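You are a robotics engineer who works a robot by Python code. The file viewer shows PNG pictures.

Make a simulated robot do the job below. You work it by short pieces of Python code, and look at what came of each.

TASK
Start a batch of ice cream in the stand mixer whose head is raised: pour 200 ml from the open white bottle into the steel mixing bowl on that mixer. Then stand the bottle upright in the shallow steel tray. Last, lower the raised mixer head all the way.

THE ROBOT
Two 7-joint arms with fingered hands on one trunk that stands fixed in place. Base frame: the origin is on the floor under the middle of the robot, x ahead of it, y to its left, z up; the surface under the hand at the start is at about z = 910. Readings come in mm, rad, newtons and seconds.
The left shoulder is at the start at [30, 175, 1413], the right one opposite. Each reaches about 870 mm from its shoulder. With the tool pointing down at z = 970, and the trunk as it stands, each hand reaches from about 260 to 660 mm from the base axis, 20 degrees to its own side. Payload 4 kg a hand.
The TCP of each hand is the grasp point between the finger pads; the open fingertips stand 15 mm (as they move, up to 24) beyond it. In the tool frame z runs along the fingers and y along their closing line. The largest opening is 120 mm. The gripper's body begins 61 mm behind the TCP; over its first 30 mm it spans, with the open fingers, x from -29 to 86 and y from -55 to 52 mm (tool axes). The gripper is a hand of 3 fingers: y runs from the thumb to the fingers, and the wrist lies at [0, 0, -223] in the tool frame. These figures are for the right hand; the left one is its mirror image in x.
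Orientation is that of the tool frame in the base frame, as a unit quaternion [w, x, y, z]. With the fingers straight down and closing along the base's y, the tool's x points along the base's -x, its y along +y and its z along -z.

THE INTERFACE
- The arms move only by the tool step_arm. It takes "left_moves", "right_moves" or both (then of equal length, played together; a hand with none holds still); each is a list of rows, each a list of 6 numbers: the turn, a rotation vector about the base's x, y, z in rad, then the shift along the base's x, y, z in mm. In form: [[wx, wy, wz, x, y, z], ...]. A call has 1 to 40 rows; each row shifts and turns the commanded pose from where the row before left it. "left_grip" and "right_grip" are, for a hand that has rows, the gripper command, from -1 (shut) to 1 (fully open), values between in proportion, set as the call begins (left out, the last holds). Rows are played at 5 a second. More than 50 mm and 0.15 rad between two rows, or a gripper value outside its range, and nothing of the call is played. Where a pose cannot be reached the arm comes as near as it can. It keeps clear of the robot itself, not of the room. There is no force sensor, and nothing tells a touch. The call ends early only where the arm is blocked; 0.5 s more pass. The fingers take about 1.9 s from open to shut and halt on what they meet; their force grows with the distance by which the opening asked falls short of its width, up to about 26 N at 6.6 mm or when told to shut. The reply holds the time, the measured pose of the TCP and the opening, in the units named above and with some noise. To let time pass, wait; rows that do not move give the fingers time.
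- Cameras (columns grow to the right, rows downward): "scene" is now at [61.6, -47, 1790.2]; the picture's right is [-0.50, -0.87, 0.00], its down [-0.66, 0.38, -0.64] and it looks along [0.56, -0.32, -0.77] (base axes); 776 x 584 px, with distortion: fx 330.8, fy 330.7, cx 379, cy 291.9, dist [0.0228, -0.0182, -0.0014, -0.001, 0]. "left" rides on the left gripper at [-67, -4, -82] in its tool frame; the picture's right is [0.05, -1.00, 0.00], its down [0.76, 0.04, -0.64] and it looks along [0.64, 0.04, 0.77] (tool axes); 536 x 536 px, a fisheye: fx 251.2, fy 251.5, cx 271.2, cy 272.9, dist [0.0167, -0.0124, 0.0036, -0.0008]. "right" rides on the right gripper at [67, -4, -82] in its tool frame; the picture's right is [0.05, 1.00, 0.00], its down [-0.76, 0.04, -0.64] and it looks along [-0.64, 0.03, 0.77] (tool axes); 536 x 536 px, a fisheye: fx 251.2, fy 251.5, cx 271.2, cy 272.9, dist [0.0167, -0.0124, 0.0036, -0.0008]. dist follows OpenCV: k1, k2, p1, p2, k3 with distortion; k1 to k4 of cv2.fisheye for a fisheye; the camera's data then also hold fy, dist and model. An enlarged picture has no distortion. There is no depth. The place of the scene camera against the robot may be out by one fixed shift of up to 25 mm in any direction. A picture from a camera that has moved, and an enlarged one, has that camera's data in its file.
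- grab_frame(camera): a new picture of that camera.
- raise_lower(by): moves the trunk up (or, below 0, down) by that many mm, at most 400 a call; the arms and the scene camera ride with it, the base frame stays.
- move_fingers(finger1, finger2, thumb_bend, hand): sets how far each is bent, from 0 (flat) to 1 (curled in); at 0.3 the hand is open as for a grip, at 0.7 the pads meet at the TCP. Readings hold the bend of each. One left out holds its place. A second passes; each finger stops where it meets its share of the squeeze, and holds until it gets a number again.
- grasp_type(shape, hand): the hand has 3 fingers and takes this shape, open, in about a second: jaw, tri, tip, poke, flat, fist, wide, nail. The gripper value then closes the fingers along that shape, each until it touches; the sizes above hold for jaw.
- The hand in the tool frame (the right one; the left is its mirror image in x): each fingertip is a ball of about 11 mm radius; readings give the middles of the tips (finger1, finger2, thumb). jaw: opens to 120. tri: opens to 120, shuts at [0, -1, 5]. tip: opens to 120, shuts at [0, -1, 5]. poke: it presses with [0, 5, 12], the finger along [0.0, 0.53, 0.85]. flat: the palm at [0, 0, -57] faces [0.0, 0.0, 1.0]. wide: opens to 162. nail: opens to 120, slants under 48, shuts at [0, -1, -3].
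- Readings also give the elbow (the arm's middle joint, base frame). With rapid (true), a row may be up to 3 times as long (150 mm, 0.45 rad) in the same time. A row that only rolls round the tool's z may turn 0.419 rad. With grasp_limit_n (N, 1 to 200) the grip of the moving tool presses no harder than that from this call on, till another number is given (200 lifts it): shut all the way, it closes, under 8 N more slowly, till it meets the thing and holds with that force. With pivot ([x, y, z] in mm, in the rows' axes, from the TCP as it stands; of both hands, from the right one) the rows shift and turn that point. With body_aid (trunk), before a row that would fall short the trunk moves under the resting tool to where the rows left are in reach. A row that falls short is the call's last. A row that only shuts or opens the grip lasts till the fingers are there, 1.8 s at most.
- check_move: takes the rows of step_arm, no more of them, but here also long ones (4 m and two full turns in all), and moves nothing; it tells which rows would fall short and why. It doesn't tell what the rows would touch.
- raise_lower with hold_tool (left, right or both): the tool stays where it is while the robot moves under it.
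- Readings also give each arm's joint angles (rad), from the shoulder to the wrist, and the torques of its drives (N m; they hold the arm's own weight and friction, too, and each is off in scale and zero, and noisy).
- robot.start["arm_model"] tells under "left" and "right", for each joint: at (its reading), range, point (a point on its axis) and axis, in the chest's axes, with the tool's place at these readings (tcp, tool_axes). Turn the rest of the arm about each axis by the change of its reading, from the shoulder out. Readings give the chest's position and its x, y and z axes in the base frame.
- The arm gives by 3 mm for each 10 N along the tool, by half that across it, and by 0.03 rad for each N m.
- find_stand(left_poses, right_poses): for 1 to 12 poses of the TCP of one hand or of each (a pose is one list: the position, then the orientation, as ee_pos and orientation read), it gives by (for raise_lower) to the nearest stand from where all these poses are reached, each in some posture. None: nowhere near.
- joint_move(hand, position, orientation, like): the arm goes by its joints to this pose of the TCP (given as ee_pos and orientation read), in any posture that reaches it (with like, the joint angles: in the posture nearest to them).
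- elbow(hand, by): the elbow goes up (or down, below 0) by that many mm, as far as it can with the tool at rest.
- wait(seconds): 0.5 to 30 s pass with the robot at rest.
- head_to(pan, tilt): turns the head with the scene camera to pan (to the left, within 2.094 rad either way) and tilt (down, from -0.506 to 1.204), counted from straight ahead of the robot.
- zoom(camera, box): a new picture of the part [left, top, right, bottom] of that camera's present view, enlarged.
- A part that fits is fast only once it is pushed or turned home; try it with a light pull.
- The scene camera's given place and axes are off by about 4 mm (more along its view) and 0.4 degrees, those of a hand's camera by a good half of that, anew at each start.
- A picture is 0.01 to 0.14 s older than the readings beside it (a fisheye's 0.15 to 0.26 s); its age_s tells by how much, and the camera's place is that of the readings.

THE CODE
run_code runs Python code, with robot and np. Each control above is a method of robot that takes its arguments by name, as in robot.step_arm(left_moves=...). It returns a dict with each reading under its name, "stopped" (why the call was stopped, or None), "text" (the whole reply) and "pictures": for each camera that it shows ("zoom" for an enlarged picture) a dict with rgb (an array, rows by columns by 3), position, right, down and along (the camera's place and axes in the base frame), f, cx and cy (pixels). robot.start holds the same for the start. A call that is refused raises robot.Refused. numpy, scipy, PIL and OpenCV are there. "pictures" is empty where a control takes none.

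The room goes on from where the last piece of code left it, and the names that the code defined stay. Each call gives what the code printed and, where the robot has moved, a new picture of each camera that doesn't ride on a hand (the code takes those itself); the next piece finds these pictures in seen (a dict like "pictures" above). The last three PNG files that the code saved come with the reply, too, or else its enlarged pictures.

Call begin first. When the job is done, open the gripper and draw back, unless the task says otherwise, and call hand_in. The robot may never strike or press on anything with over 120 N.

Request:
begin()

```text
The code runs in /workdir/runs/start0.
clock: 0.0
left_ee_pos: [306.0, -43.9, 1674.9]
left_orientation: [0.0, -0.002, 1.0, 0.0]
left_gripper_width: 119.9
left_shape: jaw
left_bend: [0.3, 0.3, 0.3]
left_fingertips: [[-15.0, 72.1, 4.9], [14.6, 71.5, 4.0], [-0.6, -71.5, 2.6]]
left_joint angles: [-1.162, 0.436, -0.4, 0.976, -0.091, 2.009, 2.32]
left_joint torques: [-2.14, -7.78, 1.2, -5.09, -0.16, 0.0, 0.11]
left_elbow: [110.0, 132.2, 1735.8]
right_ee_pos: [271.7, -355.6, 1674.2]
right_orientation: [0.0, 0.0, 1.0, -0.001]
right_gripper_width: 119.7
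right_shape: jaw
right_bend: [0.3, 0.3, 0.3]
right_fingertips: [[15.2, 70.0, 5.2], [-14.8, 70.1, 4.9], [-0.4, -72.3, 3.8]]
right_joint angles: [0.672, -0.162, 0.497, 1.192, -0.295, 2.011, -1.887]
right_joint torques: [-0.18, -4.89, 1.09, -5.53, 0.11, -0.06, 0.1]
right_elbow: [21.4, -262.3, 1738.2]
trunk travel left (down, up): [-475.0, 65.0]
chest position: [0.0, 0.9, 1413.2]
chest axes: [[1.0, 0.0003, -0.0002], [-0.0003, 1.0, 0.0], [0.0002, 0.0, 1.0]]
head pan, tilt: [-0.525, 0.873]
at 0 s; pictures: scene
```

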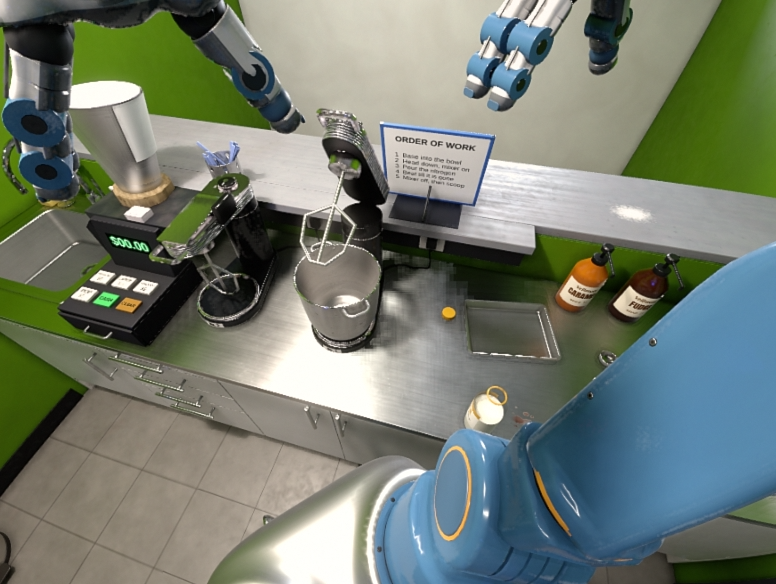

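```python
import json
from PIL import Image
print(robot.start.keys())
print(robot.start['arm_model'])
def save(p,name):
    Image.fromarray(np.asarray(p['rgb']).astype(np.uint8)).save(name)
S0=robot.start['pictures']['scene']
print({k:v for k,v in S0.items() if k!='rgb'})
z=robot.zoom(camera='scene',box=[270,90,510,370]); save(z['pictures']['zoom'],'a.png'); print({k:v for k,v in z['pictures']['zoom'].items() if k!='rgb'}); Z0a=z['pictures']['zoom']
z=robot.zoom(camera='scene',box=[420,280,600,450]); save(z['pictures']['zoom'],'b.png'); Z0b=z['pictures']['zoom']
r=robot.grab_frame(camera='right'); save(r['pictures']['right'],'c.png');print({k:v for k,v in r['pictures']['right'].items() if k!='rgb'})
```

```text
dict_keys(['stopped', 'text', 'clock', 'left_ee_pos', 'left_orientation', 'left_gripper_width', 'left_shape', 'left_bend', 'left_fingertips', 'left_joint angles', 'left_joint torques', 'left_elbow', 'right_ee_pos', 'right_orientation', 'right_gripper_width', 'right_shape', 'right_bend', 'right_fingertips', 'right_joint angles', 'right_joint torques', 'right_elbow', 'trunk travel left (down, up)', 'chest position', 'chest axes', 'head pan, tilt', 'pictures', 'arm_model'])
{'left': {'at': [-1.16256, 0.43546, -0.39968, 0.97477, -0.09093, 2.00852, 2.31954], 'range': [[-2.25147, 2.25147], [-1.46608, 2.05949], [-2.56563, 2.56563], [0.03491, 2.56563], [-2.86234, 2.86234], [-2.00713, 2.00713], [-3.00197, 3.00197]], 'point': [[29.7, 120.2, -150.1], [29.7, 175.0, 0.2], [46.4, 169.8, 98.5], [110.2, 132.0, 322.3], [166.5, 84.2, 396.4], [305.2, -44.5, 485.1], [305.2, -44.5, 415.1]], 'axis': [[-0.0002, 0.3429, 0.9394], [0.9179, 0.3729, -0.1359], [-0.1673, 0.0528, -0.9845], [0.7055, 0.704, -0.0821], [-0.6639, 0.6158, -0.4243], [0.68, 0.7332, 0.0002], [-0.0006, 0.0002, 1.0]], 'slides':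 [False, False, False, False, False, False, False], 'tcp': [305.3, -44.5, 262.5], 'tool_axes': [[-1.0, -0.001, -0.0006], [-0.001, 1.0, -0.0002], [0.0006, -0.0002, -1.0]]}, 'right': {'at': [0.6716, -0.16162, 0.4969, 1.19258, -0.29583, 2.00992, -1.88705], 'range': [[-2.25147, 2.25147], [-1.46608, 2.05949], [-2.56563, 2.56563], [0.03491, 2.56563], [-2.86234, 2.86234], [-2.00713, 2.00713], [-3.00197, 3.00197]], 'point': [[29.7, -120.1, -150.1], [29.7, -175.0, 0.2], [17.1, -199.4, 96.2], [22.8, -263.7, 322.9], [90.2, -296.7, 395.9], [269.9, -355.4, 484.8], [270.0, -355.4, 414.8]], 'axis': [[0.0002, 0.3429, -0.9394], [0.6222, 0.7354, 0.2686], [-0.1262, -0.2444, 0.9615], [0.1786, 0.9477, 0.2643], [0.8603, -0.2808, 0.4255], [0.3101, 0.9507, 0.0006], [0.0005, 0.0005, -1.0]], 'slides': [False, False, False, False, False, False, False], 'tcp': [270.0, -355.3, 262.2], 'tool_axes': [[-1.0, -0.001, -0.0005], [-0.001, 1.0, 0.0005], [0.0005, 0.0005, -1.0]]}}
{'position': array([  61.6,  -47. , 1790.2]), 'right': array([-5.011e-01, -8.654e-01,  1.000e-04]), 'down': array([-0.6631,  0.3839, -0.6426]), 'along': array([ 0.5561, -0.322 , -0.7662]), 'f': 330.8, 'cx': 379.0, 'cy': 291.9, 'fy': 330.7, 'dist': array([ 0.0228, -0.0182, -0.0014, -0.001 ,  0.    ]), 'model': 'radial', 'age_s': 0.035}
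{'position': array([  61.6,  -47. , 1790.2]), 'right': array([-5.011e-01, -8.654e-01,  1.000e-04]), 'down': array([-0.6631,  0.3839, -0.6426]), 'along': array([ 0.5561, -0.322 , -0.7662]), 'f': 693.4, 'cx': 364.7, 'cy': 419.7, 'age_s': 0.035}
{'position': array([ 203.9, -358.7, 1757.3]), 'right': array([-5.500e-02,  9.985e-01, -6.000e-04]), 'down': array([0.7646, 0.0425, 0.6431]), 'along': array([ 0.6422,  0.035 , -0.7658]), 'f': 251.2, 'cx': 271.2, 'cy': 272.9, 'fy': 251.5, 'dist': array([ 0.0167, -0.0124,  0.0036, -0.0008]), 'model': 'fisheye', 'age_s': 0.163}
at 0 s; pictures: a.png, b.png, c.png
```

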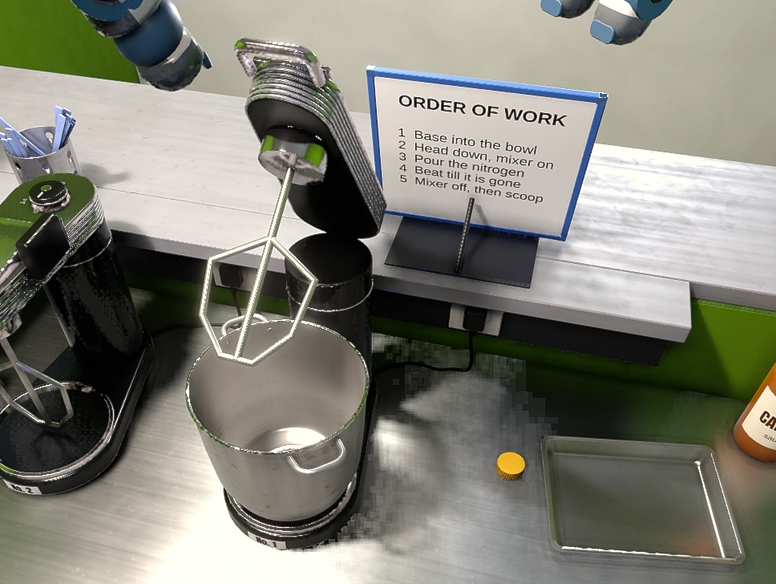

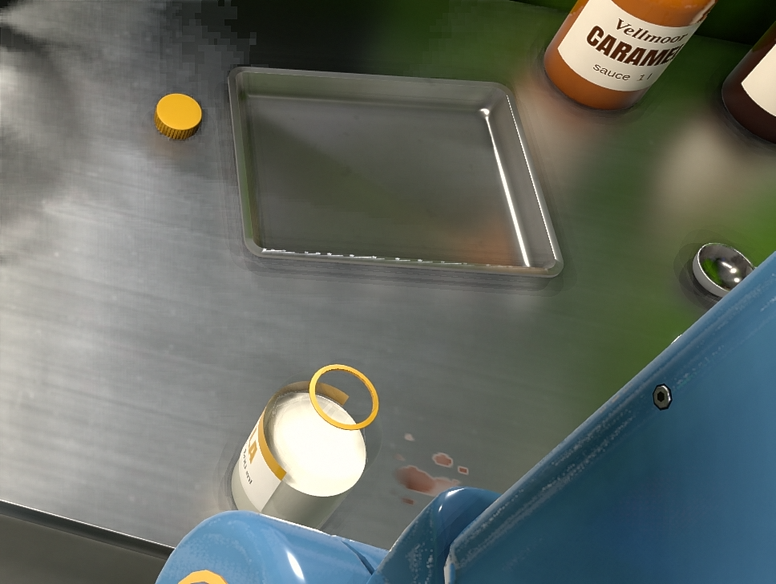

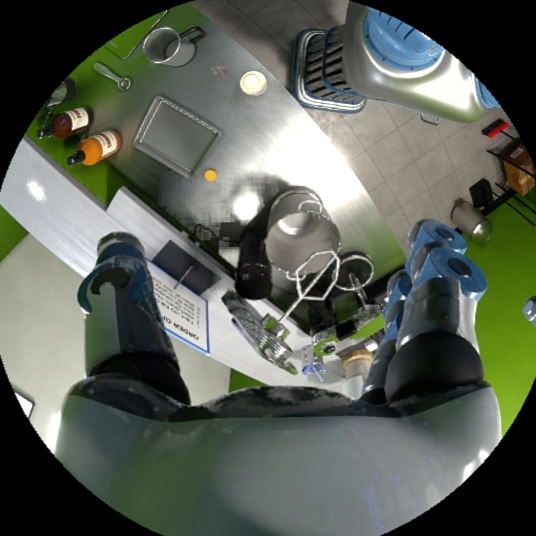

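```python
import cv2
from scipy.spatial.transform import Rotation as Rot
def ray(p,u,v):
    fx=p['f']; fy=p.get('fy',fx); m=p.get('model',None)
    K=np.array([[fx,0,p['cx']],[0,fy,p['cy']],[0,0,1.]])
    pt=np.array([[[u,v]]],float)
    if m=='fisheye':
        xd=(u-p['cx'])/fx; yd=(v-p['cy'])/fy; td=np.hypot(xd,yd); k=p['dist']; t=td
        for i in range(30): t=td/(1+k[0]*t**2+k[1]*t**4+k[2]*t**6+k[3]*t**8)
        d=np.array([xd/max(td,1e-9)*np.sin(t),yd/max(td,1e-9)*np.sin(t),np.cos(t)])
    elif m=='radial':
        x,y=cv2.undistortPoints(pt,K,np.array(p['dist']))[0,0]; d=np.array([x,y,1])
    else: d=np.array([(u-p['cx'])/fx,(v-p['cy'])/fy,1])
    w=d[0]*np.array(p['right'])+d[1]*np.array(p['down'])+d[2]*np.array(p['along'])
    return np.array(p['position'],float),w/np.linalg.norm(w)
def proj(p,X):
    X=np.atleast_2d(X)-np.array(p['position']); c=np.stack([X@np.array(p[k]) for k in('right','down','along')],1)
    fx=p['f']; fy=p.get('fy',fx); m=p.get('model',None)
    if m=='fisheye':
        r=np.hypot(c[:,0],c[:,1]); t=np.arctan2(r,c[:,2]); k=p['dist']; td=t*(1+k[0]*t**2+k[1]*t**4+k[2]*t**6+k[3]*t**8)
        x=c[:,0]/r*td; y=c[:,1]/r*td
    else:
        x=c[:,0]/c[:,2]; y=c[:,1]/c[:,2]
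        if m=='radial':
            k1,k2,p1,p2,k3=p['dist']; r2=x*x+y*y; g=1+k1*r2+k2*r2*r2+k3*r2**3
            x,y=x*g+2*p1*x*y+p2*(r2+2*x*x), y*g+p1*(r2+2*y*y)+2*p2*x*y
    return np.stack([fx*x+p['cx'],fy*y+p['cy']],1)
def onz(p,u,v,z):
    o,d=ray(p,u,v); return o+d*(z-o[2])/d[2]
def tri(*obs):
    A=np.zeros((3,3));b=np.zeros(3);rs=[]
    for p,u,v in obs:
        o,d=ray(p,u,v); M=np.eye(3)-np.outer(d,d);A+=M;b+=M@o;rs.append((o,M))
    X=np.linalg.solve(A,b)
    return X.round(1),[round(float(np.linalg.norm(M@(X-o))),1) for o,M in rs]
def zoom(cam,box,name=None):
    p=robot.zoom(camera=cam,box=[int(b) for b in box])['pictures']['zoom']
    if name: save(p,name)
    return p
def grab(cam,name=None):
    p=robot.grab_frame(camera=cam)['pictures'][cam]
    if name: save(p,name)
    return p
R0=r['pictures']['right']
Zb=zoom('scene',[450,375,530,445],'a.png')
Zr1=zoom('right',[120,40,290,210],'b.png')
Zr2=zoom('right',[200,180,400,380],'c.png')
np.set_printoptions(suppress=True,precision=3,linewidth=150)
```

```text
at 0 s; pictures: a.png, b.png, c.png
```

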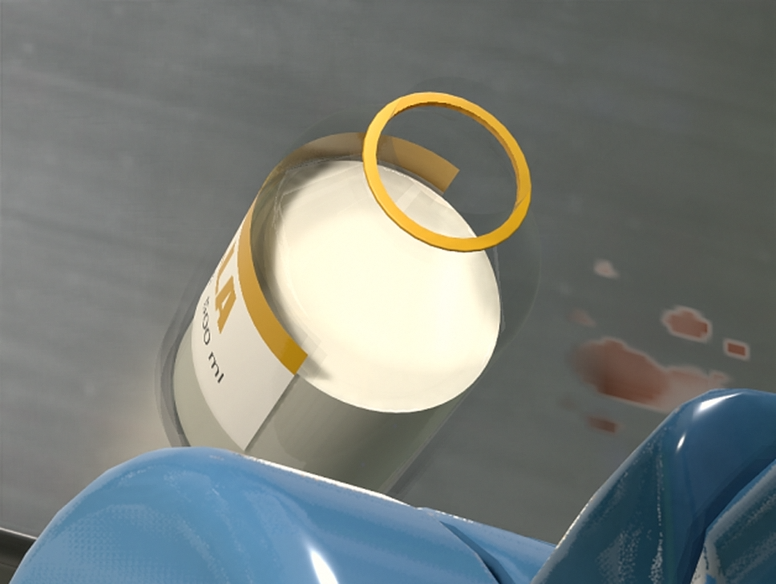

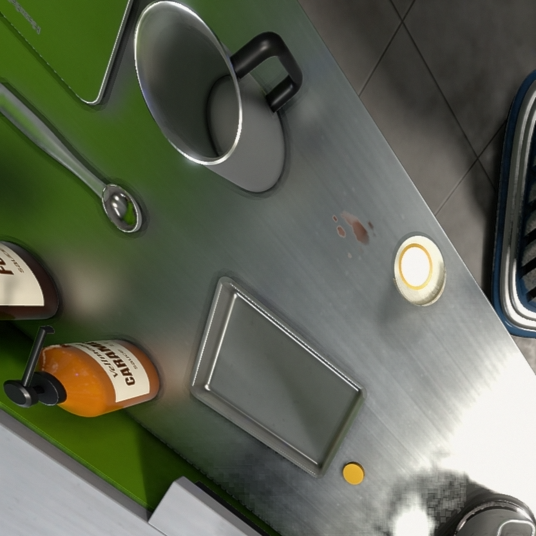

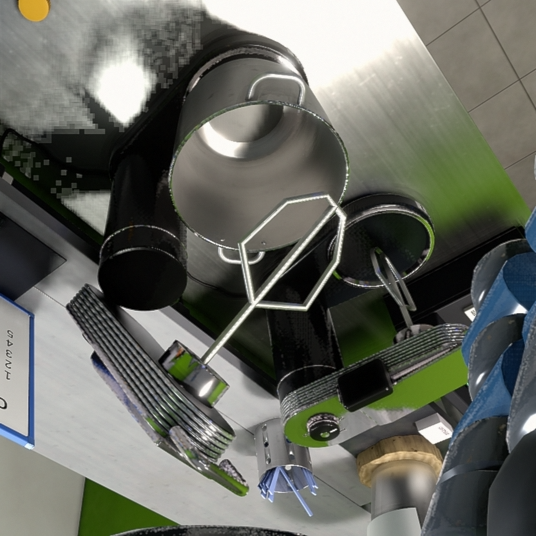

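```python
L0=grab('left','a.png')
print('ring',tri((Zb,447,171),(Zr1,415,266)))
print('cap',tri((Z0b,178,109),(Zr1,353,473)))
print('stain',tri((Z0b,418,478),(Zr1,358,232)))
for n,a,b in [('tray BL',(233,69),(320,475)),('tray BR',(508,85),(192,393)),('tray FR',(561,273),(221,276)),('tray FL',(246,253),(365,394))]:
    print(n,tri((Z0b,*a),(Zr1,*b)))
print('beater tip',tri((Z0a,238,361),(Zr2,337,206)))
print('beater top',tri((Z0a,272,238),(Zr2,252,305)))
print('shaft top',tri((Z0a,291,168),(Zr2,203,362)))
```

```text
ring (array([ 173.5, -403.9, 1120.1]), [7.0, 7.0])
cap (array([ 467.9, -537.1,  975.8]), [9.9, 9.9])
stain (array([ 131.4, -500. ,  945.3]), [6.4, 6.4])
tray BL (array([ 468.9, -595.7,  995. ]), [10.0, 10.0])
tray BR (array([ 338.3, -788.6,  999.3]), [3.3, 3.3])
tray FR (array([ 190.3, -702.2,  974.6]), [5.6, 5.6])
tray FL (array([ 334.5, -506.2,  955.7]), [7.6, 7.6])
beater tip (array([ 541.3, -185. , 1294.2]), [8.0, 8.0])
beater top (array([ 618.2, -266. , 1361.9]), [8.9, 8.9])
shaft top (array([ 659.9, -312.2, 1403.4]), [10.3, 10.3])
at 0 s; pictures: a.png
```

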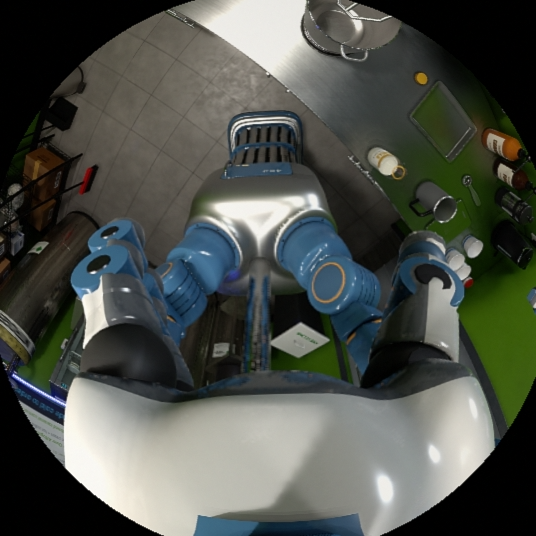

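```python
Zl1=zoom('left',[350,55,500,205],'a.png')
Zl2=zoom('left',[290,0,410,90],'b.png')
print({k:v for k,v in Zl1.items() if k!='rgb'})
```

```text
{'position': array([ 374.4,  -48.5, 1758.7]), 'right': array([-0.051, -0.999, -0.002]), 'down': array([-0.764,  0.038,  0.644]), 'along': array([-0.643,  0.034, -0.765]), 'f': 288.4, 'cx': -82.5, 'cy': 618.2, 'age_s': 0.223}
at 0 s; pictures: a.png, b.png
```

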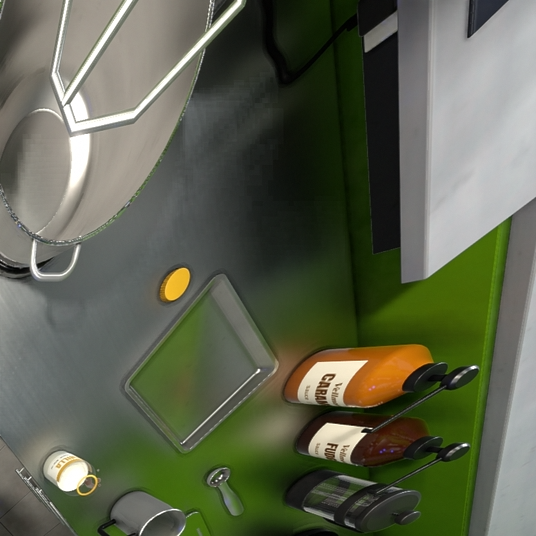

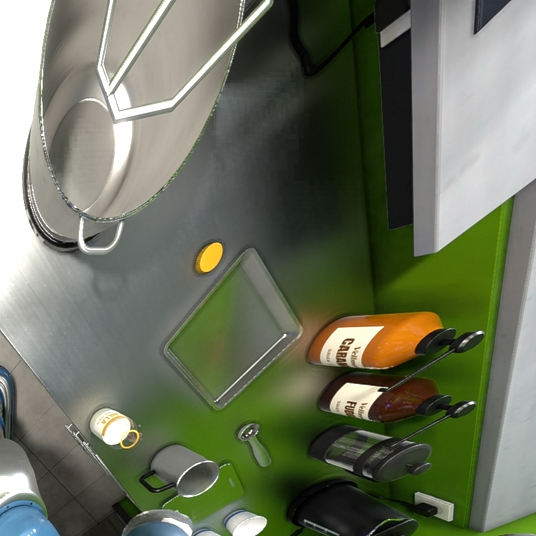

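```python
obs={'ring':[(Zl1,87,485),(Zr1,415,266),(Zb,447,171)],
'cap':[(Zl1,176,284),(Zr1,353,473),(Z0b,178,109)],
'BL':[(Zl1,221,274),(Zr1,320,475),(Z0b,233,69)],
'BR':[(Zl1,278,366),(Zr1,192,393),(Z0b,508,85)],
'FR':[(Zl1,184,453),(Zr1,221,276),(Z0b,561,273)],
'FL':[(Zl1,124,386),(Zr1,365,394),(Z0b,246,253)],
'tip':[(Zl1,64,104),(Zr2,337,206),(Z0a,238,361)]}
A=np.zeros((3,3));b=np.zeros(3)
for k,o in obs.items():
    X,res=tri(*o[:2]); print(k,X,res, proj(o[2][0],X),o[2][1:])
    oo,d=ray(*o[2]); M=np.eye(3)-np.outer(d,d); A+=M; b+=M@(X-oo)
print(np.linalg.solve(A,b))
```

```text
ring [ 167.6 -411.6 1079.3] [3.0, 3.0] [[468.35  251.556]] (447, 171)
cap [ 484.3 -559.1  903.2] [2.1, 2.1] [[182.44  138.919]] (178, 109)
BL [ 488.6 -625.7  920.3] [4.2, 4.2] [[237.939  96.83 ]] (233, 69)
BR [ 350.  -837.   917.7] [0.5, 0.5] [[504.898 110.279]] (508, 85)
FR [ 183.5 -739.2  897.6] [0.2, 0.2] [[566.631 305.836]] (561, 273)
FL [ 333.3 -516.8  914.4] [0.9, 0.9] [[254.683 277.229]] (246, 253)
tip [ 547.1 -183.5 1276.5] [2.4, 2.4] [[241.993 376.35 ]] (238, 361)
[-17.216   4.768 -16.177]
at 0 s; pictures: none, as the robot has not moved
```

```python
SOFF=np.array([-17.2,4.8,-16.2])
def fix(p):
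    q=dict(p); q['position']=np.array(p['position'])+SOFF; return q
from PIL import ImageDraw
def topmap(p,z,xr=(-300,900),yr=(-1000,300),s=0.7):
    W=int((yr[1]-yr[0])*s);H=int((xr[1]-xr[0])*s)
    ys=yr[1]-np.arange(W)/s; xs=xr[1]-np.arange(H)/s
    Xg,Yg=np.meshgrid(xs,ys,indexing='ij'); P=np.stack([Xg.ravel(),Yg.ravel(),np.full(Xg.size,z)],1)
    uv=proj(p,P).astype(np.float32).reshape(H,W,2)
    im=cv2.remap(np.asarray(p['rgb']).astype(np.uint8),uv[...,0],uv[...,1],cv2.INTER_LINEAR)
    im=Image.fromarray(im);d=ImageDraw.Draw(im)
    for x in range(xr[0],xr[1],100):
        d.line([(0,(xr[1]-x)*s),(W,(xr[1]-x)*s)],fill=(255,0,0)); d.text((2,(xr[1]-x)*s),str(x),fill=(255,255,0))
    for y in range(yr[0],yr[1],100):
        d.line([((yr[1]-y)*s,0),((yr[1]-y)*s,H)],fill=(255,0,0)); d.text(((yr[1]-y)*s+2,2),str(y),fill=(255,255,0))
    return im
topmap(R0,900).save('a.png')
from scipy.optimize import least_squares
rimS=[(187,395),(200,358),(240,331),(290,321),(335,334),(365,365),(366,392),(350,425),(310,447),(265,454),(222,445),(195,423)]
rimR=[(169,182),(180,140),(215,110),(260,100),(305,111),(338,143),(347,178),(335,213),(262,250),(215,245),(183,220)]
def fitcirc(sets,x0):
    def f(x):
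        r=[]
        for p,pts in sets:
            for u,v in pts:
                P=onz(p,u,v,x[2]); r.append(np.hypot(P[0]-x[0],P[1]-x[1])-x[3])
        return r
    s=least_squares(f,x0); return s.x,np.round(s.fun,1)
print(fitcirc([(fix(Z0a),rimS),(Zr2,rimR),(Zl2,[(40,100),(47,180),(75,210),(120,218),(170,182),(210,115),(235,40)])],[570,-220,1170,110]))
```

```text
(array([ 608.295, -244.563, 1144.23 ,  112.083]), array([-0.2, -0.4, -2.8,  0.3, -1.8, -0.3, -1.8,  1.6, -0.6,  0.3,  2.2,  2.1, -1.9,  1.9,  2.8,  1. , -1.7, -2.3,  1.6,  5.4,  0.5,  1.1, -2.3,
       -5.4,  1.8, -4.2, -2.3,  1.1,  1.7,  2.6]))
at 0 s; pictures: a.png
```

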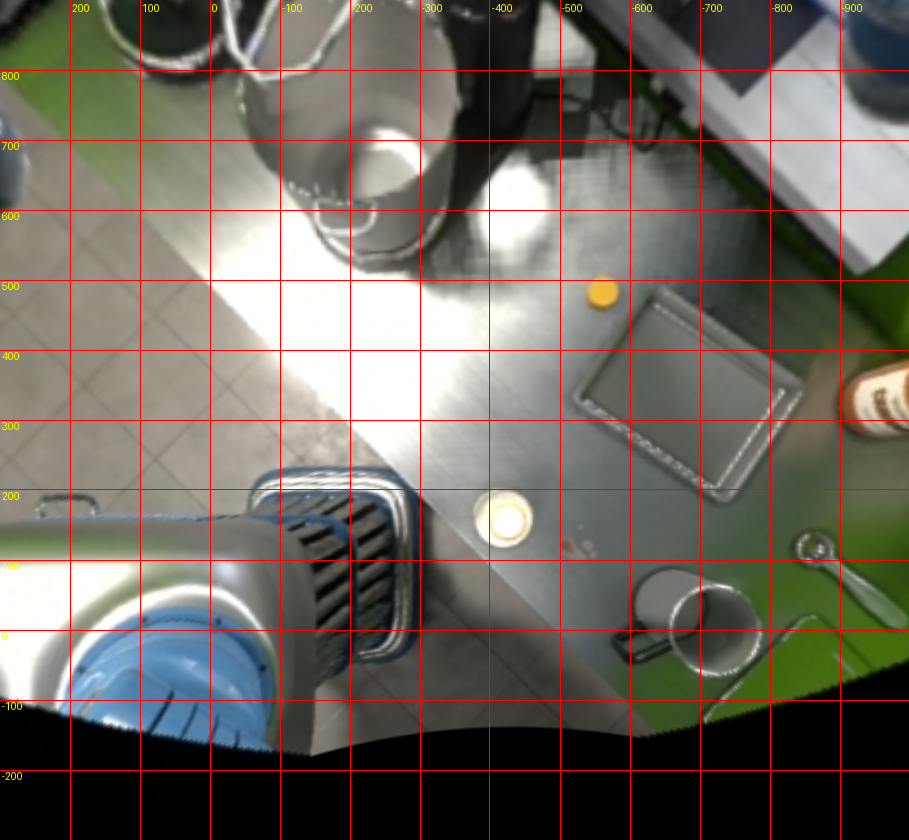

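```python
AM=robot.start['arm_model']
def fk(hand,q,chest=np.array([0,0.9,1413.2])):
    m=AM[hand]; R=np.eye(3); t=np.zeros(3); pts=[]
    for i in range(7):
        p=np.array(m['point'][i]); a=np.array(m['axis'][i]); a=a/np.linalg.norm(a)
        pts.append(R@p+t+chest)
        Ri=Rot.from_rotvec(a*(q[i]-m['at'][i])).as_matrix()
        t=R@(p-Ri@p)+t; R=R@Ri
    return R@np.array(m['tcp'])+t+chest, R@np.array(m['tool_axes']).T, np.array(pts)
def quat(R):
    q=Rot.from_matrix(R).as_quat(); return [float(q[3]),float(q[0]),float(q[1]),float(q[2])]
def rmat(q): return Rot.from_quat([q[1],q[2],q[3],q[0]]).as_matrix()
def ik(hand,P,R,q0,chest=np.array([0,0.9,1413.2]),w=1.0):
    rg=np.array(AM[hand]['range'])
    def f(q):
        p,Rr,_=fk(hand,q,chest)
        return np.r_[p-P,300*Rot.from_matrix(Rr@R.T).as_rotvec(),w*(q-q0)]
    s=least_squares(f,np.clip(q0,rg[:,0]+.03,rg[:,1]-.03),bounds=(rg[:,0]+.02,rg[:,1]-.02))
    return s.x,np.linalg.norm(s.fun[:6])
def side(az,pitch=0,roll=0):
    # right hand: z along azimuth az, x up ; roll>0 tips the top to the left
    a=np.radians(az); z=np.array([np.cos(a),np.sin(a),0]); x=np.array([0,0,1.]); y=np.cross(z,x)
    R=np.stack([x,y,z],1)
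    R=Rot.from_rotvec(-y*np.radians(pitch)).as_matrix()@R
    return Rot.from_rotvec(-z*np.radians(roll)).as_matrix()@R
print(side(0),side(0,20),side(0,0,30))
rng=np.random.default_rng(0)
def allik(hand,P,R,chest,n=14):
    rg=np.array(AM[hand]['range']); out=[]
    for i in range(n):
        q0=rng.uniform(rg[:,0],rg[:,1])*0.8
        q,e=ik(hand,np.array(P,float),R,q0,chest,w=0.3)
        if e<2: out.append(q)
    return out
for az in(0,-20,-45):
  for cz in (1413,1300):
    ch=np.array([0,0.9,cz])
    print('az',az,'cz',cz)
    for q in allik('right',[168,-412,980],side(az),ch,8): print('  ',q.round(2),fk('right',q,ch)[2][3].round())
```

```text
[[ 0.  0.  1.]
 [ 0. -1.  0.]
 [ 1.  0.  0.]] [[ 0.342  0.     0.94 ]
 [ 0.    -1.     0.   ]
 [ 0.94   0.    -0.342]] [[ 0.     0.     1.   ]
 [ 0.5   -0.866  0.   ]
 [ 0.866  0.5    0.   ]]
az 0 cz 1413
   [ 1.77  1.52 -0.03  1.58 -1.77 -1.61  1.25] [ -36. -475. 1282.]
   [ 2.23  1.63  0.49  1.58  0.84  1.15 -1.66] [-160. -411. 1271.]
az 0 cz 1300
   [-0.65 -1.45 -2.43  2.    0.72  0.91 -1.56] [-223. -385. 1238.]
   [ 1.44  1.27 -0.4   2.   -1.6  -1.95  1.12] [  60. -504. 1252.]
   [ 1.93  1.2   0.11  2.   -1.88 -1.46  1.2 ] [ -79. -490. 1278.]
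   [ 2.16  1.25  0.36  2.   -2.05 -1.23  1.3 ] [-143. -460. 1273.]
   [ 1.77  1.19 -0.05  2.    1.35  1.6  -1.98] [ -37. -501. 1276.]
az -20 cz 1413
   [ 1.61  1.61 -0.17  1.74  1.81  1.91 -2.06] [  11. -468. 1255.]
   [ 1.85  1.59  0.04  1.74 -1.53 -1.66  1.05] [ -60. -460. 1263.]
   [ 1.54  1.62 -0.24  1.74 -1.26 -1.99  1.11] [  33. -467. 1250.]
   [ 1.84  1.59  0.03  1.74 -1.53 -1.67  1.05] [ -57. -460. 1263.]
az -20 cz 1300
   [ 1.63  1.31 -0.17  2.16 -1.45 -1.91  0.95] [   2. -502. 1237.]
   [ 2.23  1.36  0.34  2.16  1.4   1.29 -2.18] [-165. -441. 1243.]
   [ 1.73  1.29 -0.09  2.16 -1.49 -1.81  0.94] [ -25. -499. 1242.]
az -45 cz 1413
   [ 1.74  1.73  0.06  1.86 -1.13 -1.99  0.88] [ -23. -444. 1222.]
   [ 1.74  1.73  0.06  1.86 -1.13 -1.99  0.88] [ -23. -444. 1222.]
   [ 2.23  1.83  0.37  1.86  1.63  1.48 -2.39] [-152. -373. 1215.]
   [ 1.97  1.76  0.2   1.86 -1.32 -1.76  0.8 ] [ -87. -422. 1221.]
   [ 2.23  1.83  0.37  1.86 -1.52 -1.48  0.75] [-152. -373. 1215.]
az -45 cz 1300
   [ 1.87  1.48  0.13  2.29  1.87  1.94 -2.48] [ -65. -474. 1185.]
   [ 1.83  1.48  0.1   2.29 -1.25 -1.99  0.67] [ -52. -478. 1185.]
   [ 2.06  1.52  0.25  2.29  1.78  1.74 -2.54] [-121. -449. 1182.]
at 0 s; pictures: none, as the robot has not moved
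```

```python
def track(hand,q,wps,ch,n=8,verbose=True):
    P0,R0_,_=fk(hand,q,ch)
    for name,P,R in wps:
        P=np.array(P,float); dr=Rot.from_matrix(R@R0_.T).as_rotvec(); em=0
        for s in np.linspace(0,1,n+1)[1:]:
            q,e=ik(hand,P0+(P-P0)*s,Rot.from_rotvec(dr*s).as_matrix()@R0_,q,ch,w=2); em=max(em,e)
        P0,R0_=P,R
        if verbose: print('  ',name,q.round(2),fk(hand,q,ch)[2][3].round(),round(em,1))
    return q
for cz in (1413,1478):
  ch=np.array([0,0.9,cz])
  for q0 in ([1.85,1.59,0.04,1.74,-1.53,-1.66,1.05],[1.85,1.59,0.04,1.74,1.6,1.66,-2.06]):
    q,e=ik('right',np.array([168,-412,980.]),side(-10),np.array(q0),ch); print(cz,q.round(2),e)
    track('right',q,[('pre',[70,-395,985],side(-10)),('g',[168,-412,980],side(-10)),('lift',[200,-412,1080],side(-10)),('near',[520,-400,1150],side(-25)),('45',[540,-370,1170],side(-25,0,45)),('95',[545,-380,1215],side(-25,0,100)),('near',[520,-400,1150],side(-25)),('tray',[340,-680,1050],side(-45)),('tray',[340,-680,980],side(-45))],ch)
```

```text
1413 [ 1.79  1.55 -0.02  1.67 -1.63 -1.64  1.15] 0.0009567913678916618
   pre [ 1.94  1.57 -0.16  1.6  -1.78 -1.78  1.17] [ -95. -452. 1274.] 0.0
   g [ 1.79  1.55 -0.02  1.67 -1.63 -1.64  1.15] [ -44. -469. 1274.] 0.0
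   lift [ 1.75  1.27  0.02  2.06 -1.59 -1.61  1.03] [ -29. -500. 1362.] 0.0
   near [ 1.23  1.34  0.65  1.98 -0.61 -1.43  0.67] [ 159. -477. 1353.] 0.0
   45 [ 0.99  1.23  0.5   2.   -0.41 -1.57  0.02] [ 223. -447. 1401.] 0.0
   95 [ 0.75  1.01  0.27  2.08 -0.21 -1.6  -0.7 ] [ 257. -409. 1485.] 0.0
   near [ 1.23  1.34  0.65  1.98 -0.61 -1.44  0.68] [ 161. -476. 1354.] 0.0
   tray [ 1.58  1.39  0.49  1.45 -0.81 -1.26  1.19] [  43. -497. 1324.] 0.0
   tray [ 1.52  1.6   0.45  1.15 -0.87 -1.23  1.3 ] [  61. -470. 1259.] 0.0
1413 [ 1.79  1.55 -0.01  1.67  1.51  1.64 -1.99] 0.0007957242337397324
   pre [ 1.94  1.57 -0.15  1.6   1.36  1.77 -1.97] [ -95. -452. 1274.] 0.0
   g [ 1.79  1.55 -0.01  1.67  1.51  1.64 -1.99] [ -44. -469. 1274.] 0.0
   lift [ 1.76  1.27  0.02  2.06  1.55  1.6  -2.11] [ -30. -499. 1362.] 0.0
   near [ 1.24  1.35  0.66  1.98  2.53  1.43 -2.47] [ 159. -477. 1352.] 0.0
   45 [ 0.84  1.17  0.34  2.    2.82  1.63 -2.98] [ 251. -425. 1427.] 0.0
   95 [ 0.14  0.99 -0.69  2.08  2.84  1.56 -2.98] [ 317. -288. 1543.] 89.3
   near [ 1.06  1.24  0.45  1.98  2.64  1.55 -2.29] [ 203. -460. 1393.] 69.8
   tray [ 1.43  1.34  0.27  1.46  2.48  1.37 -1.82] [  84. -497. 1342.] 0.0
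   tray [ 1.41  1.56  0.24  1.15  2.44  1.33 -1.74] [  93. -471. 1271.] 0.0
1478 [ 1.78  1.75 -0.01  1.36 -1.61 -1.64  1.26] 0.004133885850396014
   pre [ 1.93  1.77 -0.14  1.29 -1.73 -1.78  1.28] [ -89. -418. 1282.] 0.0
   g [ 1.78  1.75 -0.01  1.36 -1.61 -1.64  1.26] [ -38. -437. 1282.] 0.0
   lift [ 1.74  1.45  0.02  1.83 -1.58 -1.61  1.09] [ -27. -485. 1368.] 0.0
   near [ 1.26  1.52  0.63  1.79 -0.75 -1.38  0.7 ] [ 152. -462. 1359.] 0.0
   45 [ 1.04  1.42  0.5   1.83 -0.55 -1.53 -0.  ] [ 214. -442. 1399.] 0.0
   95 [ 0.81  1.21  0.28  1.93 -0.32 -1.61 -0.74] [ 259. -418. 1481.] 0.0
   near [ 1.25  1.52  0.62  1.79 -0.74 -1.38  0.7 ] [ 154. -462. 1361.] 0.0
   tray [ 1.55  1.6   0.49  1.17 -0.9  -1.22  1.27] [  53. -471. 1326.] 0.0
   tray [ 1.44  1.87  0.45  0.69 -0.97 -1.15  1.48] [  84. -416. 1253.] 0.0
1478 [ 1.79  1.75 -0.01  1.36  1.52  1.64 -1.88] 0.00398211351482907
   pre [ 1.94  1.77 -0.14  1.29  1.41  1.78 -1.86] [ -90. -418. 1282.] 0.0
   g [ 1.79  1.75 -0.01  1.36  1.52  1.64 -1.88] [ -39. -437. 1282.] 0.0
   lift [ 1.75  1.45  0.03  1.83  1.56  1.6  -2.06] [ -28. -485. 1368.] 0.0
   near [ 1.26  1.53  0.63  1.79  2.39  1.38 -2.45] [ 151. -462. 1358.] 0.0
   45 [ 0.88  1.36  0.33  1.83  2.72  1.62 -2.98] [ 250. -421. 1429.] 0.0
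   95 [ 0.27  1.15 -0.6   1.93  2.84  1.6  -2.98] [ 329. -308. 1544.] 97.8
   near [ 0.97  1.38  0.31  1.79  2.62  1.58 -2.17] [ 226. -437. 1414.] 72.7
   tray [ 1.35  1.53  0.15  1.17  2.52  1.37 -1.7 ] [ 108. -471. 1346.] 0.0
   tray [ 1.32  1.83  0.13  0.69  2.49  1.24 -1.56] [ 111. -416. 1261.] 0.0
at 0 s; pictures: none, as the robot has not moved
```

```python
ch=np.array([0,0.9,1413.2])
q,e=ik('right',np.array([150,-470,1260.]),side(-10),np.array([1.75,1.0,0.02,2.06,-1.59,-1.61,1.03]),ch); print(q,e,fk('right',q,ch)[2])
q,e=ik('right',np.array([230,-520,1260.]),side(-10),np.array([1.75,1.0,0.02,2.06,-1.59,-1.61,1.03]),ch); print(q,e,fk('right',q,ch)[2])
def show(r):
    print('stopped',r['stopped'],'t',r['clock'])
    for h in('left','right'):
        print(h,r[h+'_ee_pos'],r[h+'_orientation'],'w',r[h+'_gripper_width'],'q',r[h+'_joint angles'],'elb',r[h+'_elbow'])
    print('chest',r['chest position'])
try:
    st=robot.joint_move(hand='right',position=[230,-520,1260],orientation=quat(side(-10)),like=[float(x) for x in q]); print(st['text'])
except robot.Refused as e: print('refused',e)
```

```text
[ 1.833  0.653 -0.069  2.345 -1.708 -1.693  1.363] 0.0030361602645220137 [[  29.7   -119.2   1263.1  ]
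 [  29.648 -174.108 1413.397]
 [  13.917 -256.343 1467.803]
 [ -32.554 -465.979 1565.03 ]
 [ -51.654 -477.747 1462.768]
 [ -69.209 -431.295 1259.852]
 [  -0.277 -443.478 1259.921]]
[ 1.707  0.633  0.093  2.242 -1.471 -1.548  1.488] 0.0035073214895769904 [[  29.7   -119.2   1263.1  ]
 [  29.654 -174.11  1413.396]
 [  21.6   -256.663 1468.986]
 [   2.185 -469.304 1568.819]
 [   3.164 -497.463 1467.987]
 [  10.789 -481.303 1259.849]
 [  79.722 -493.477 1259.92 ]]
clock: 5.0
left_ee_pos: [306.1, -44.1, 1674.7]
left_orientation: [0.0, -0.002, 1.0, 0.0]
left_gripper_width: 119.9
left_shape: jaw
left_bend: [0.3, 0.3, 0.3]
left_fingertips: [[-15.0, 72.1, 4.9], [14.6, 71.5, 4.0], [-0.6, -71.5, 2.6]]
left_joint angles: [-1.162, 0.436, -0.4, 0.976, -0.091, 2.007, 2.32]
left_joint torques: [-2.1, -8.11, 1.32, -5.13, -0.16, -0.01, 0.14]
left_elbow: [110.4, 129.5, 1734.4]
right_ee_pos: [231.1, -521.0, 1260.5]
right_orientation: [0.061, 0.703, -0.06, 0.706]
right_gripper_width: 119.7
right_shape: jaw
right_bend: [0.3, 0.3, 0.3]
right_fingertips: [[15.2, 70.8, 4.3], [-14.9, 71.5, 5.4], [-0.4, -72.3, 3.8]]
right_joint angles: [1.674, 0.634, 0.054, 2.243, -1.463, -1.573, 1.489]
right_joint torques: [0.54, -9.58, 0.63, 0.1, 0.03, -1.36, 0.06]
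right_elbow: [10.0, -468.3, 1568.9]
trunk travel left (down, up): [-475.0, 65.0]
chest position: [-0.2, 0.7, 1413.2]
chest axes: [[1.0, 0.0003, -0.0001], [-0.0003, 1.0, 0.0001], [0.0001, -0.0001, 1.0]]
head pan, tilt: [-0.525, 0.873]
at 5 s; pictures: scene
```

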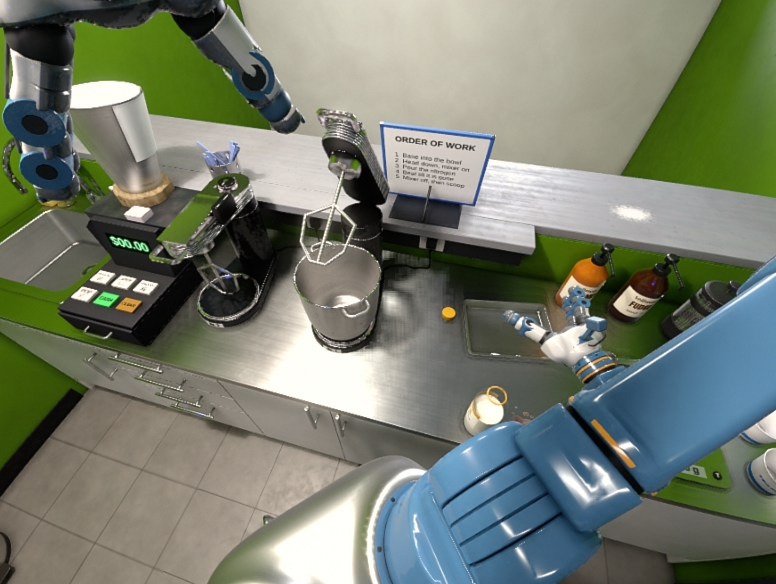

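```python
R1=grab('right','a.png')
Zr3=zoom('right',[20,40,260,280],'b.png')
Zs=zoom('scene',[640,400,776,540],'c.png')
```

```text
at 5 s; pictures: a.png, b.png, c.png
```

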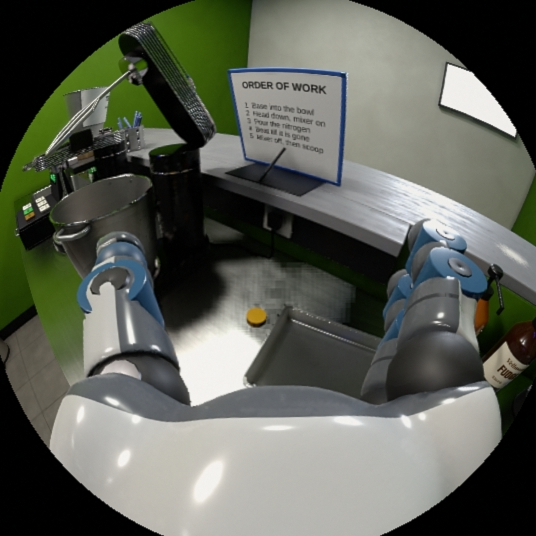

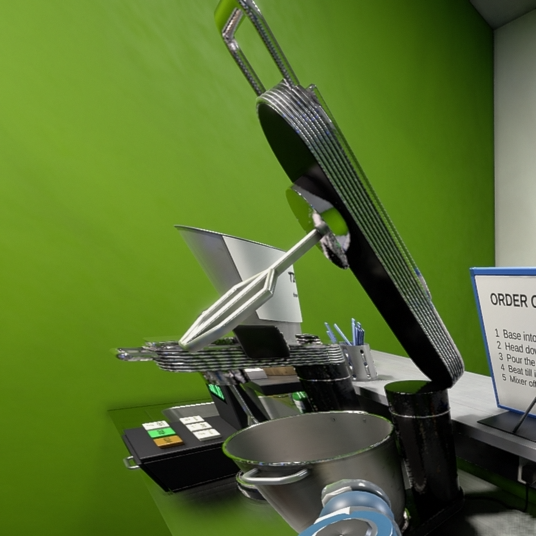

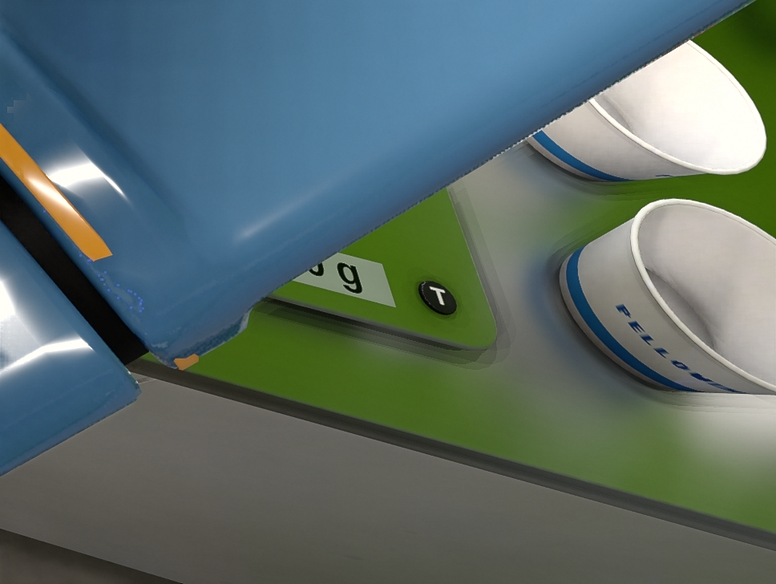

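```python
def cur(hand):
    return np.array(st[hand+'_ee_pos'],float), rmat(np.array(st[hand+'_orientation'])/np.linalg.norm(st[hand+'_orientation']))
CMD={}
CMD['right']=(np.array([230,-520,1260.]),side(-10))
CMD['left']=cur('left')
def rows_to(P0,R0_,P,R,step=30,rstep=0.1):
    dr=Rot.from_matrix(R@R0_.T).as_rotvec(); dp=np.array(P,float)-P0
    n=max(1,int(np.ceil(max(np.linalg.norm(dp)/step,np.linalg.norm(dr)/rstep))))
    return [[float(v) for v in np.r_[dr/n,dp/n]]]*n
def go(hand,wps,step=30,rstep=0.1,grip=None,check=False,verbose=True,**kw):
    global st
    P0,R0_=CMD[hand]; rows=[]
    for P,R in wps:
        if R is None: R=R0_
        rows+=rows_to(P0,R0_,P,R,step,rstep); P0,R0_=np.array(P,float),R
    if check:
        print(len(rows),robot.check_move(**{hand+'_moves':rows[:40]})['text']); return
    for i in range(0,len(rows),40):
        a={hand+'_moves':rows[i:i+40]}
        if grip is not None: a[hand+'_grip']=grip
        st=robot.step_arm(**a,**kw)
        if st['stopped']: break
    CMD[hand]=(P0,R0_)
    p,Rm=cur(hand)
    err=p-P0; re=Rot.from_matrix(Rm@R0_.T).as_rotvec()
    if st['stopped']: 
        print('STOPPED',st['stopped']); print(st['text']); CMD[hand]=(p,Rm)
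    if verbose: print(hand,p,'err',err.round(1),re.round(3),'w',st[hand+'_gripper_width'],'q',st[hand+'_joint angles'],'elb',st[hand+'_elbow'],'t',st['clock'])
    return st
W=[([100,-420,1160],None),([50,-391,1100],None),([50,-391,1000],None)]
go('right',W,check=True)
```

```text
14 every row is in reach
right fingertips at the last pose, as now bent (base frame): [[42.0, -462.0, 1015.0], [42.0, -462.0, 985.0], [65.0, -320.0, 1000.0]]
at 5 s; pictures: scene
```

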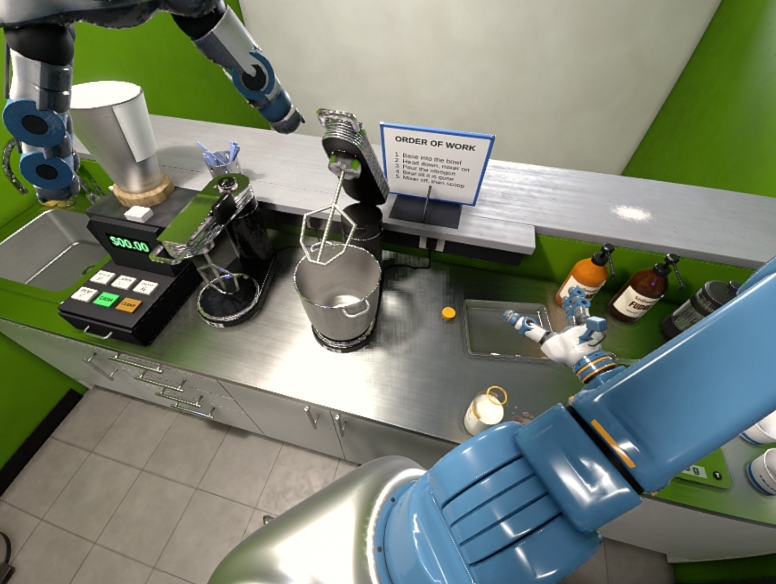

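```python
go('right',W[:1]); R2=grab('right','a.png')
go('right',W[1:]); robot.wait(seconds=0.5); R3=grab('right','b.png')
Z3=zoom('right',[170,80,370,330],'c.png')
```

```text
right [  98.8 -418.4 1161.3] err [-1.2  1.6  1.3] [-0.004 -0.001  0.003] w 119.7 q [1.936, 1.031, -0.131, 2.183, -1.857, -1.721, 1.122] elb [-80.3, -487.7, 1450.8] t 7.0
right [  50.6 -390.3 1001.7] err [0.6 0.7 1.7] [-0.002 -0.004  0.006] w 119.7 q [2.025, 1.532, -0.127, 1.627, -1.878, -1.749, 1.168] elb [-118.2, -445.4, 1290.6] t 8.9
at 9 s; pictures: scene, a.png, b.png, c.png
```

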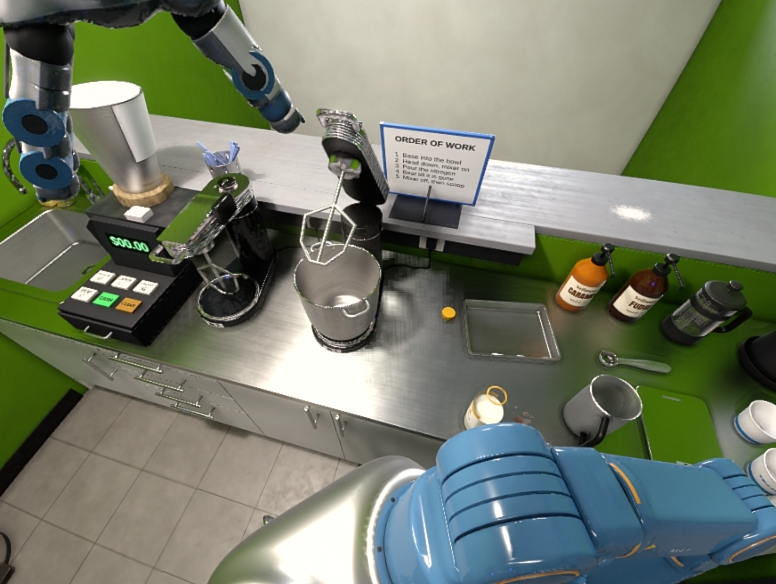

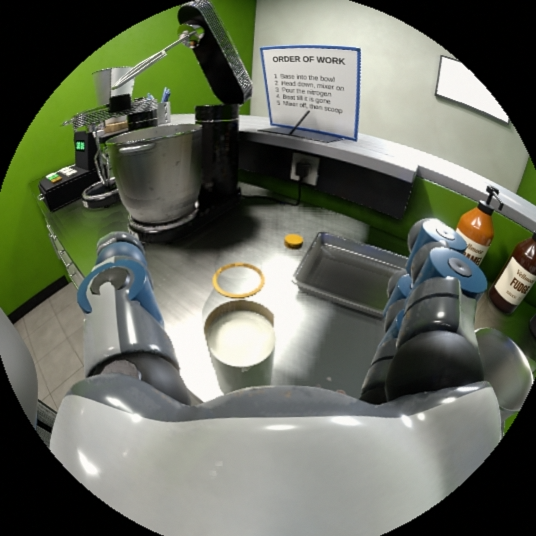

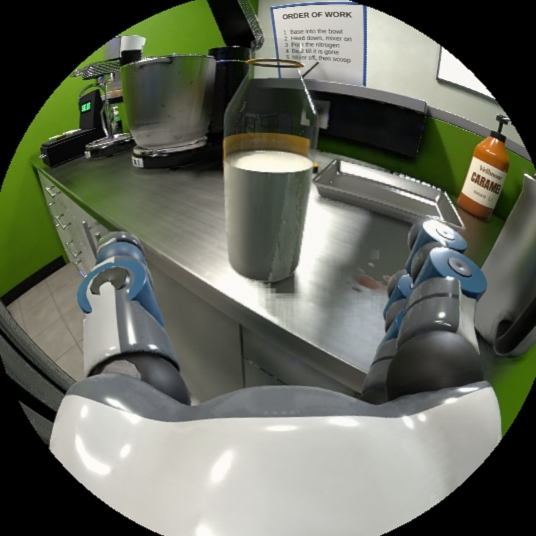

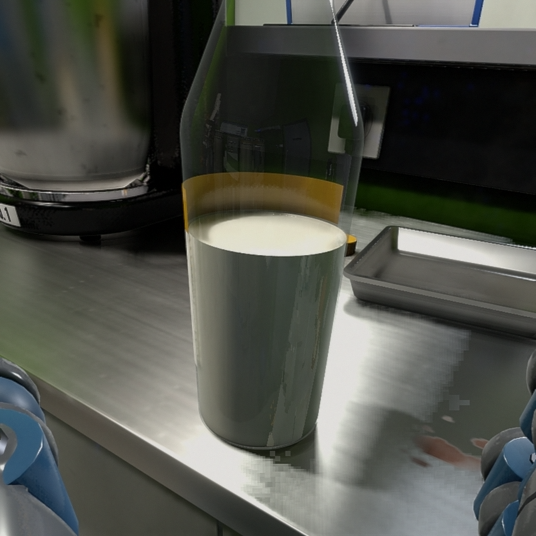

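```python
Z3a=zoom('right',[215,40,325,150],'a.png')
Z3b=zoom('right',[212,110,322,220],'b.png')
Z3c=zoom('right',[215,200,315,300],'c.png')
print(R3['position'],Z3a['f'],Z3b['f'],Z3c['f'])
```

```text
[ -29.5 -372.9 1068.3] 654.7 965.4 1291.6
at 9 s; pictures: a.png, b.png, c.png
```

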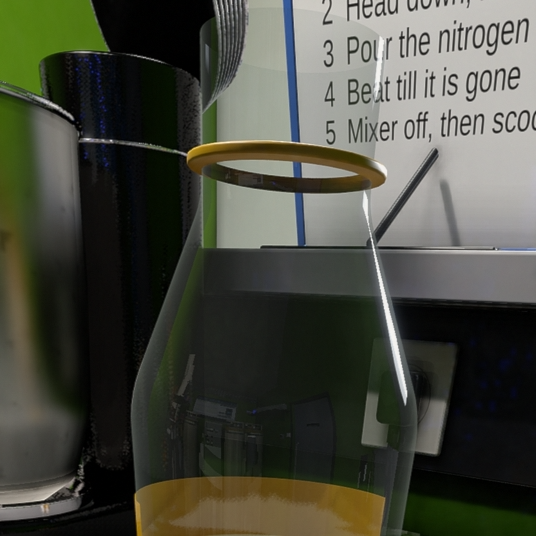

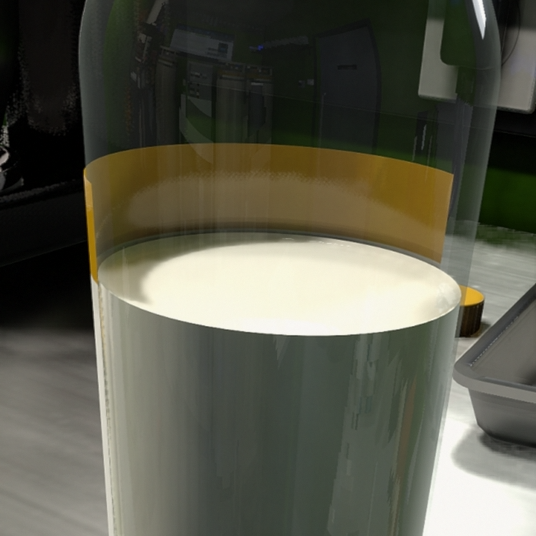

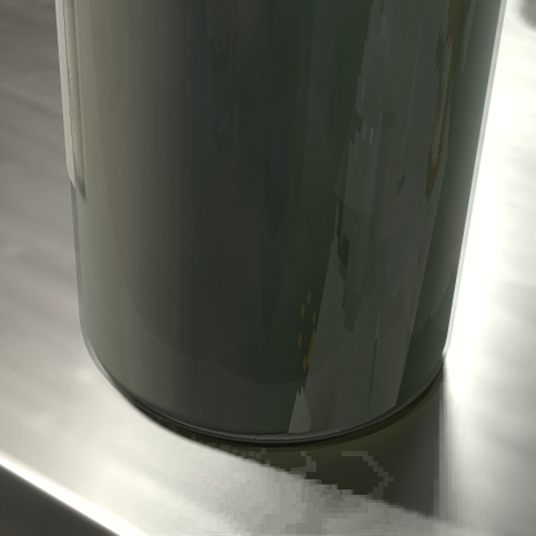

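```python
def zoomat(cam,X,half,name=None):
    p=grab(cam); uv=proj(p,np.array(X,float))[0]
    W_,H_=np.asarray(p['rgb']).shape[1::-1]
    hx=half*W_/H_
    l=np.clip(uv[0]-hx,0,W_-2*hx); t=np.clip(uv[1]-half,0,H_-2*half)
    return zoom(cam,[l,t,l+2*hx,t+2*half],name)
go('right',[([70,-394,1110],None)]); robot.wait(seconds=0.5)
Z4a=zoomat('right',[168,-412,1070],55,'a.png')
Z4b=zoomat('right',[168,-412,990],55,'b.png')
go('right',[([90,-290,1090],side(-30))],check=True)
```

```text
right [  71.  -394.2 1109.3] err [ 1.  -0.2 -0.7] [-0.004  0.002  0.003] w 119.7 q [2.0, 1.216, -0.148, 2.037, -1.913, -1.726, 1.073] elb [-109.3, -477.3, 1388.3] t 10.6
4 right hand would fall short: row 4 (row 4: the arm would meet the robot's body; short by 3.0 mm and 0.017 rad; no clear posture reaches the last pose from here; it does with the tool turned by [0.0, 0.0, 0.262] rad about the base axes; with body_aid the robot looks for a place from which the rows are in reach)
right fingertips at the last pose, as now bent (base frame): [[59.0, -354.0, 1105.0], [59.0, -354.0, 1075.0], [128.0, -229.0, 1090.0]]
at 11 s; pictures: scene, a.png, b.png
```

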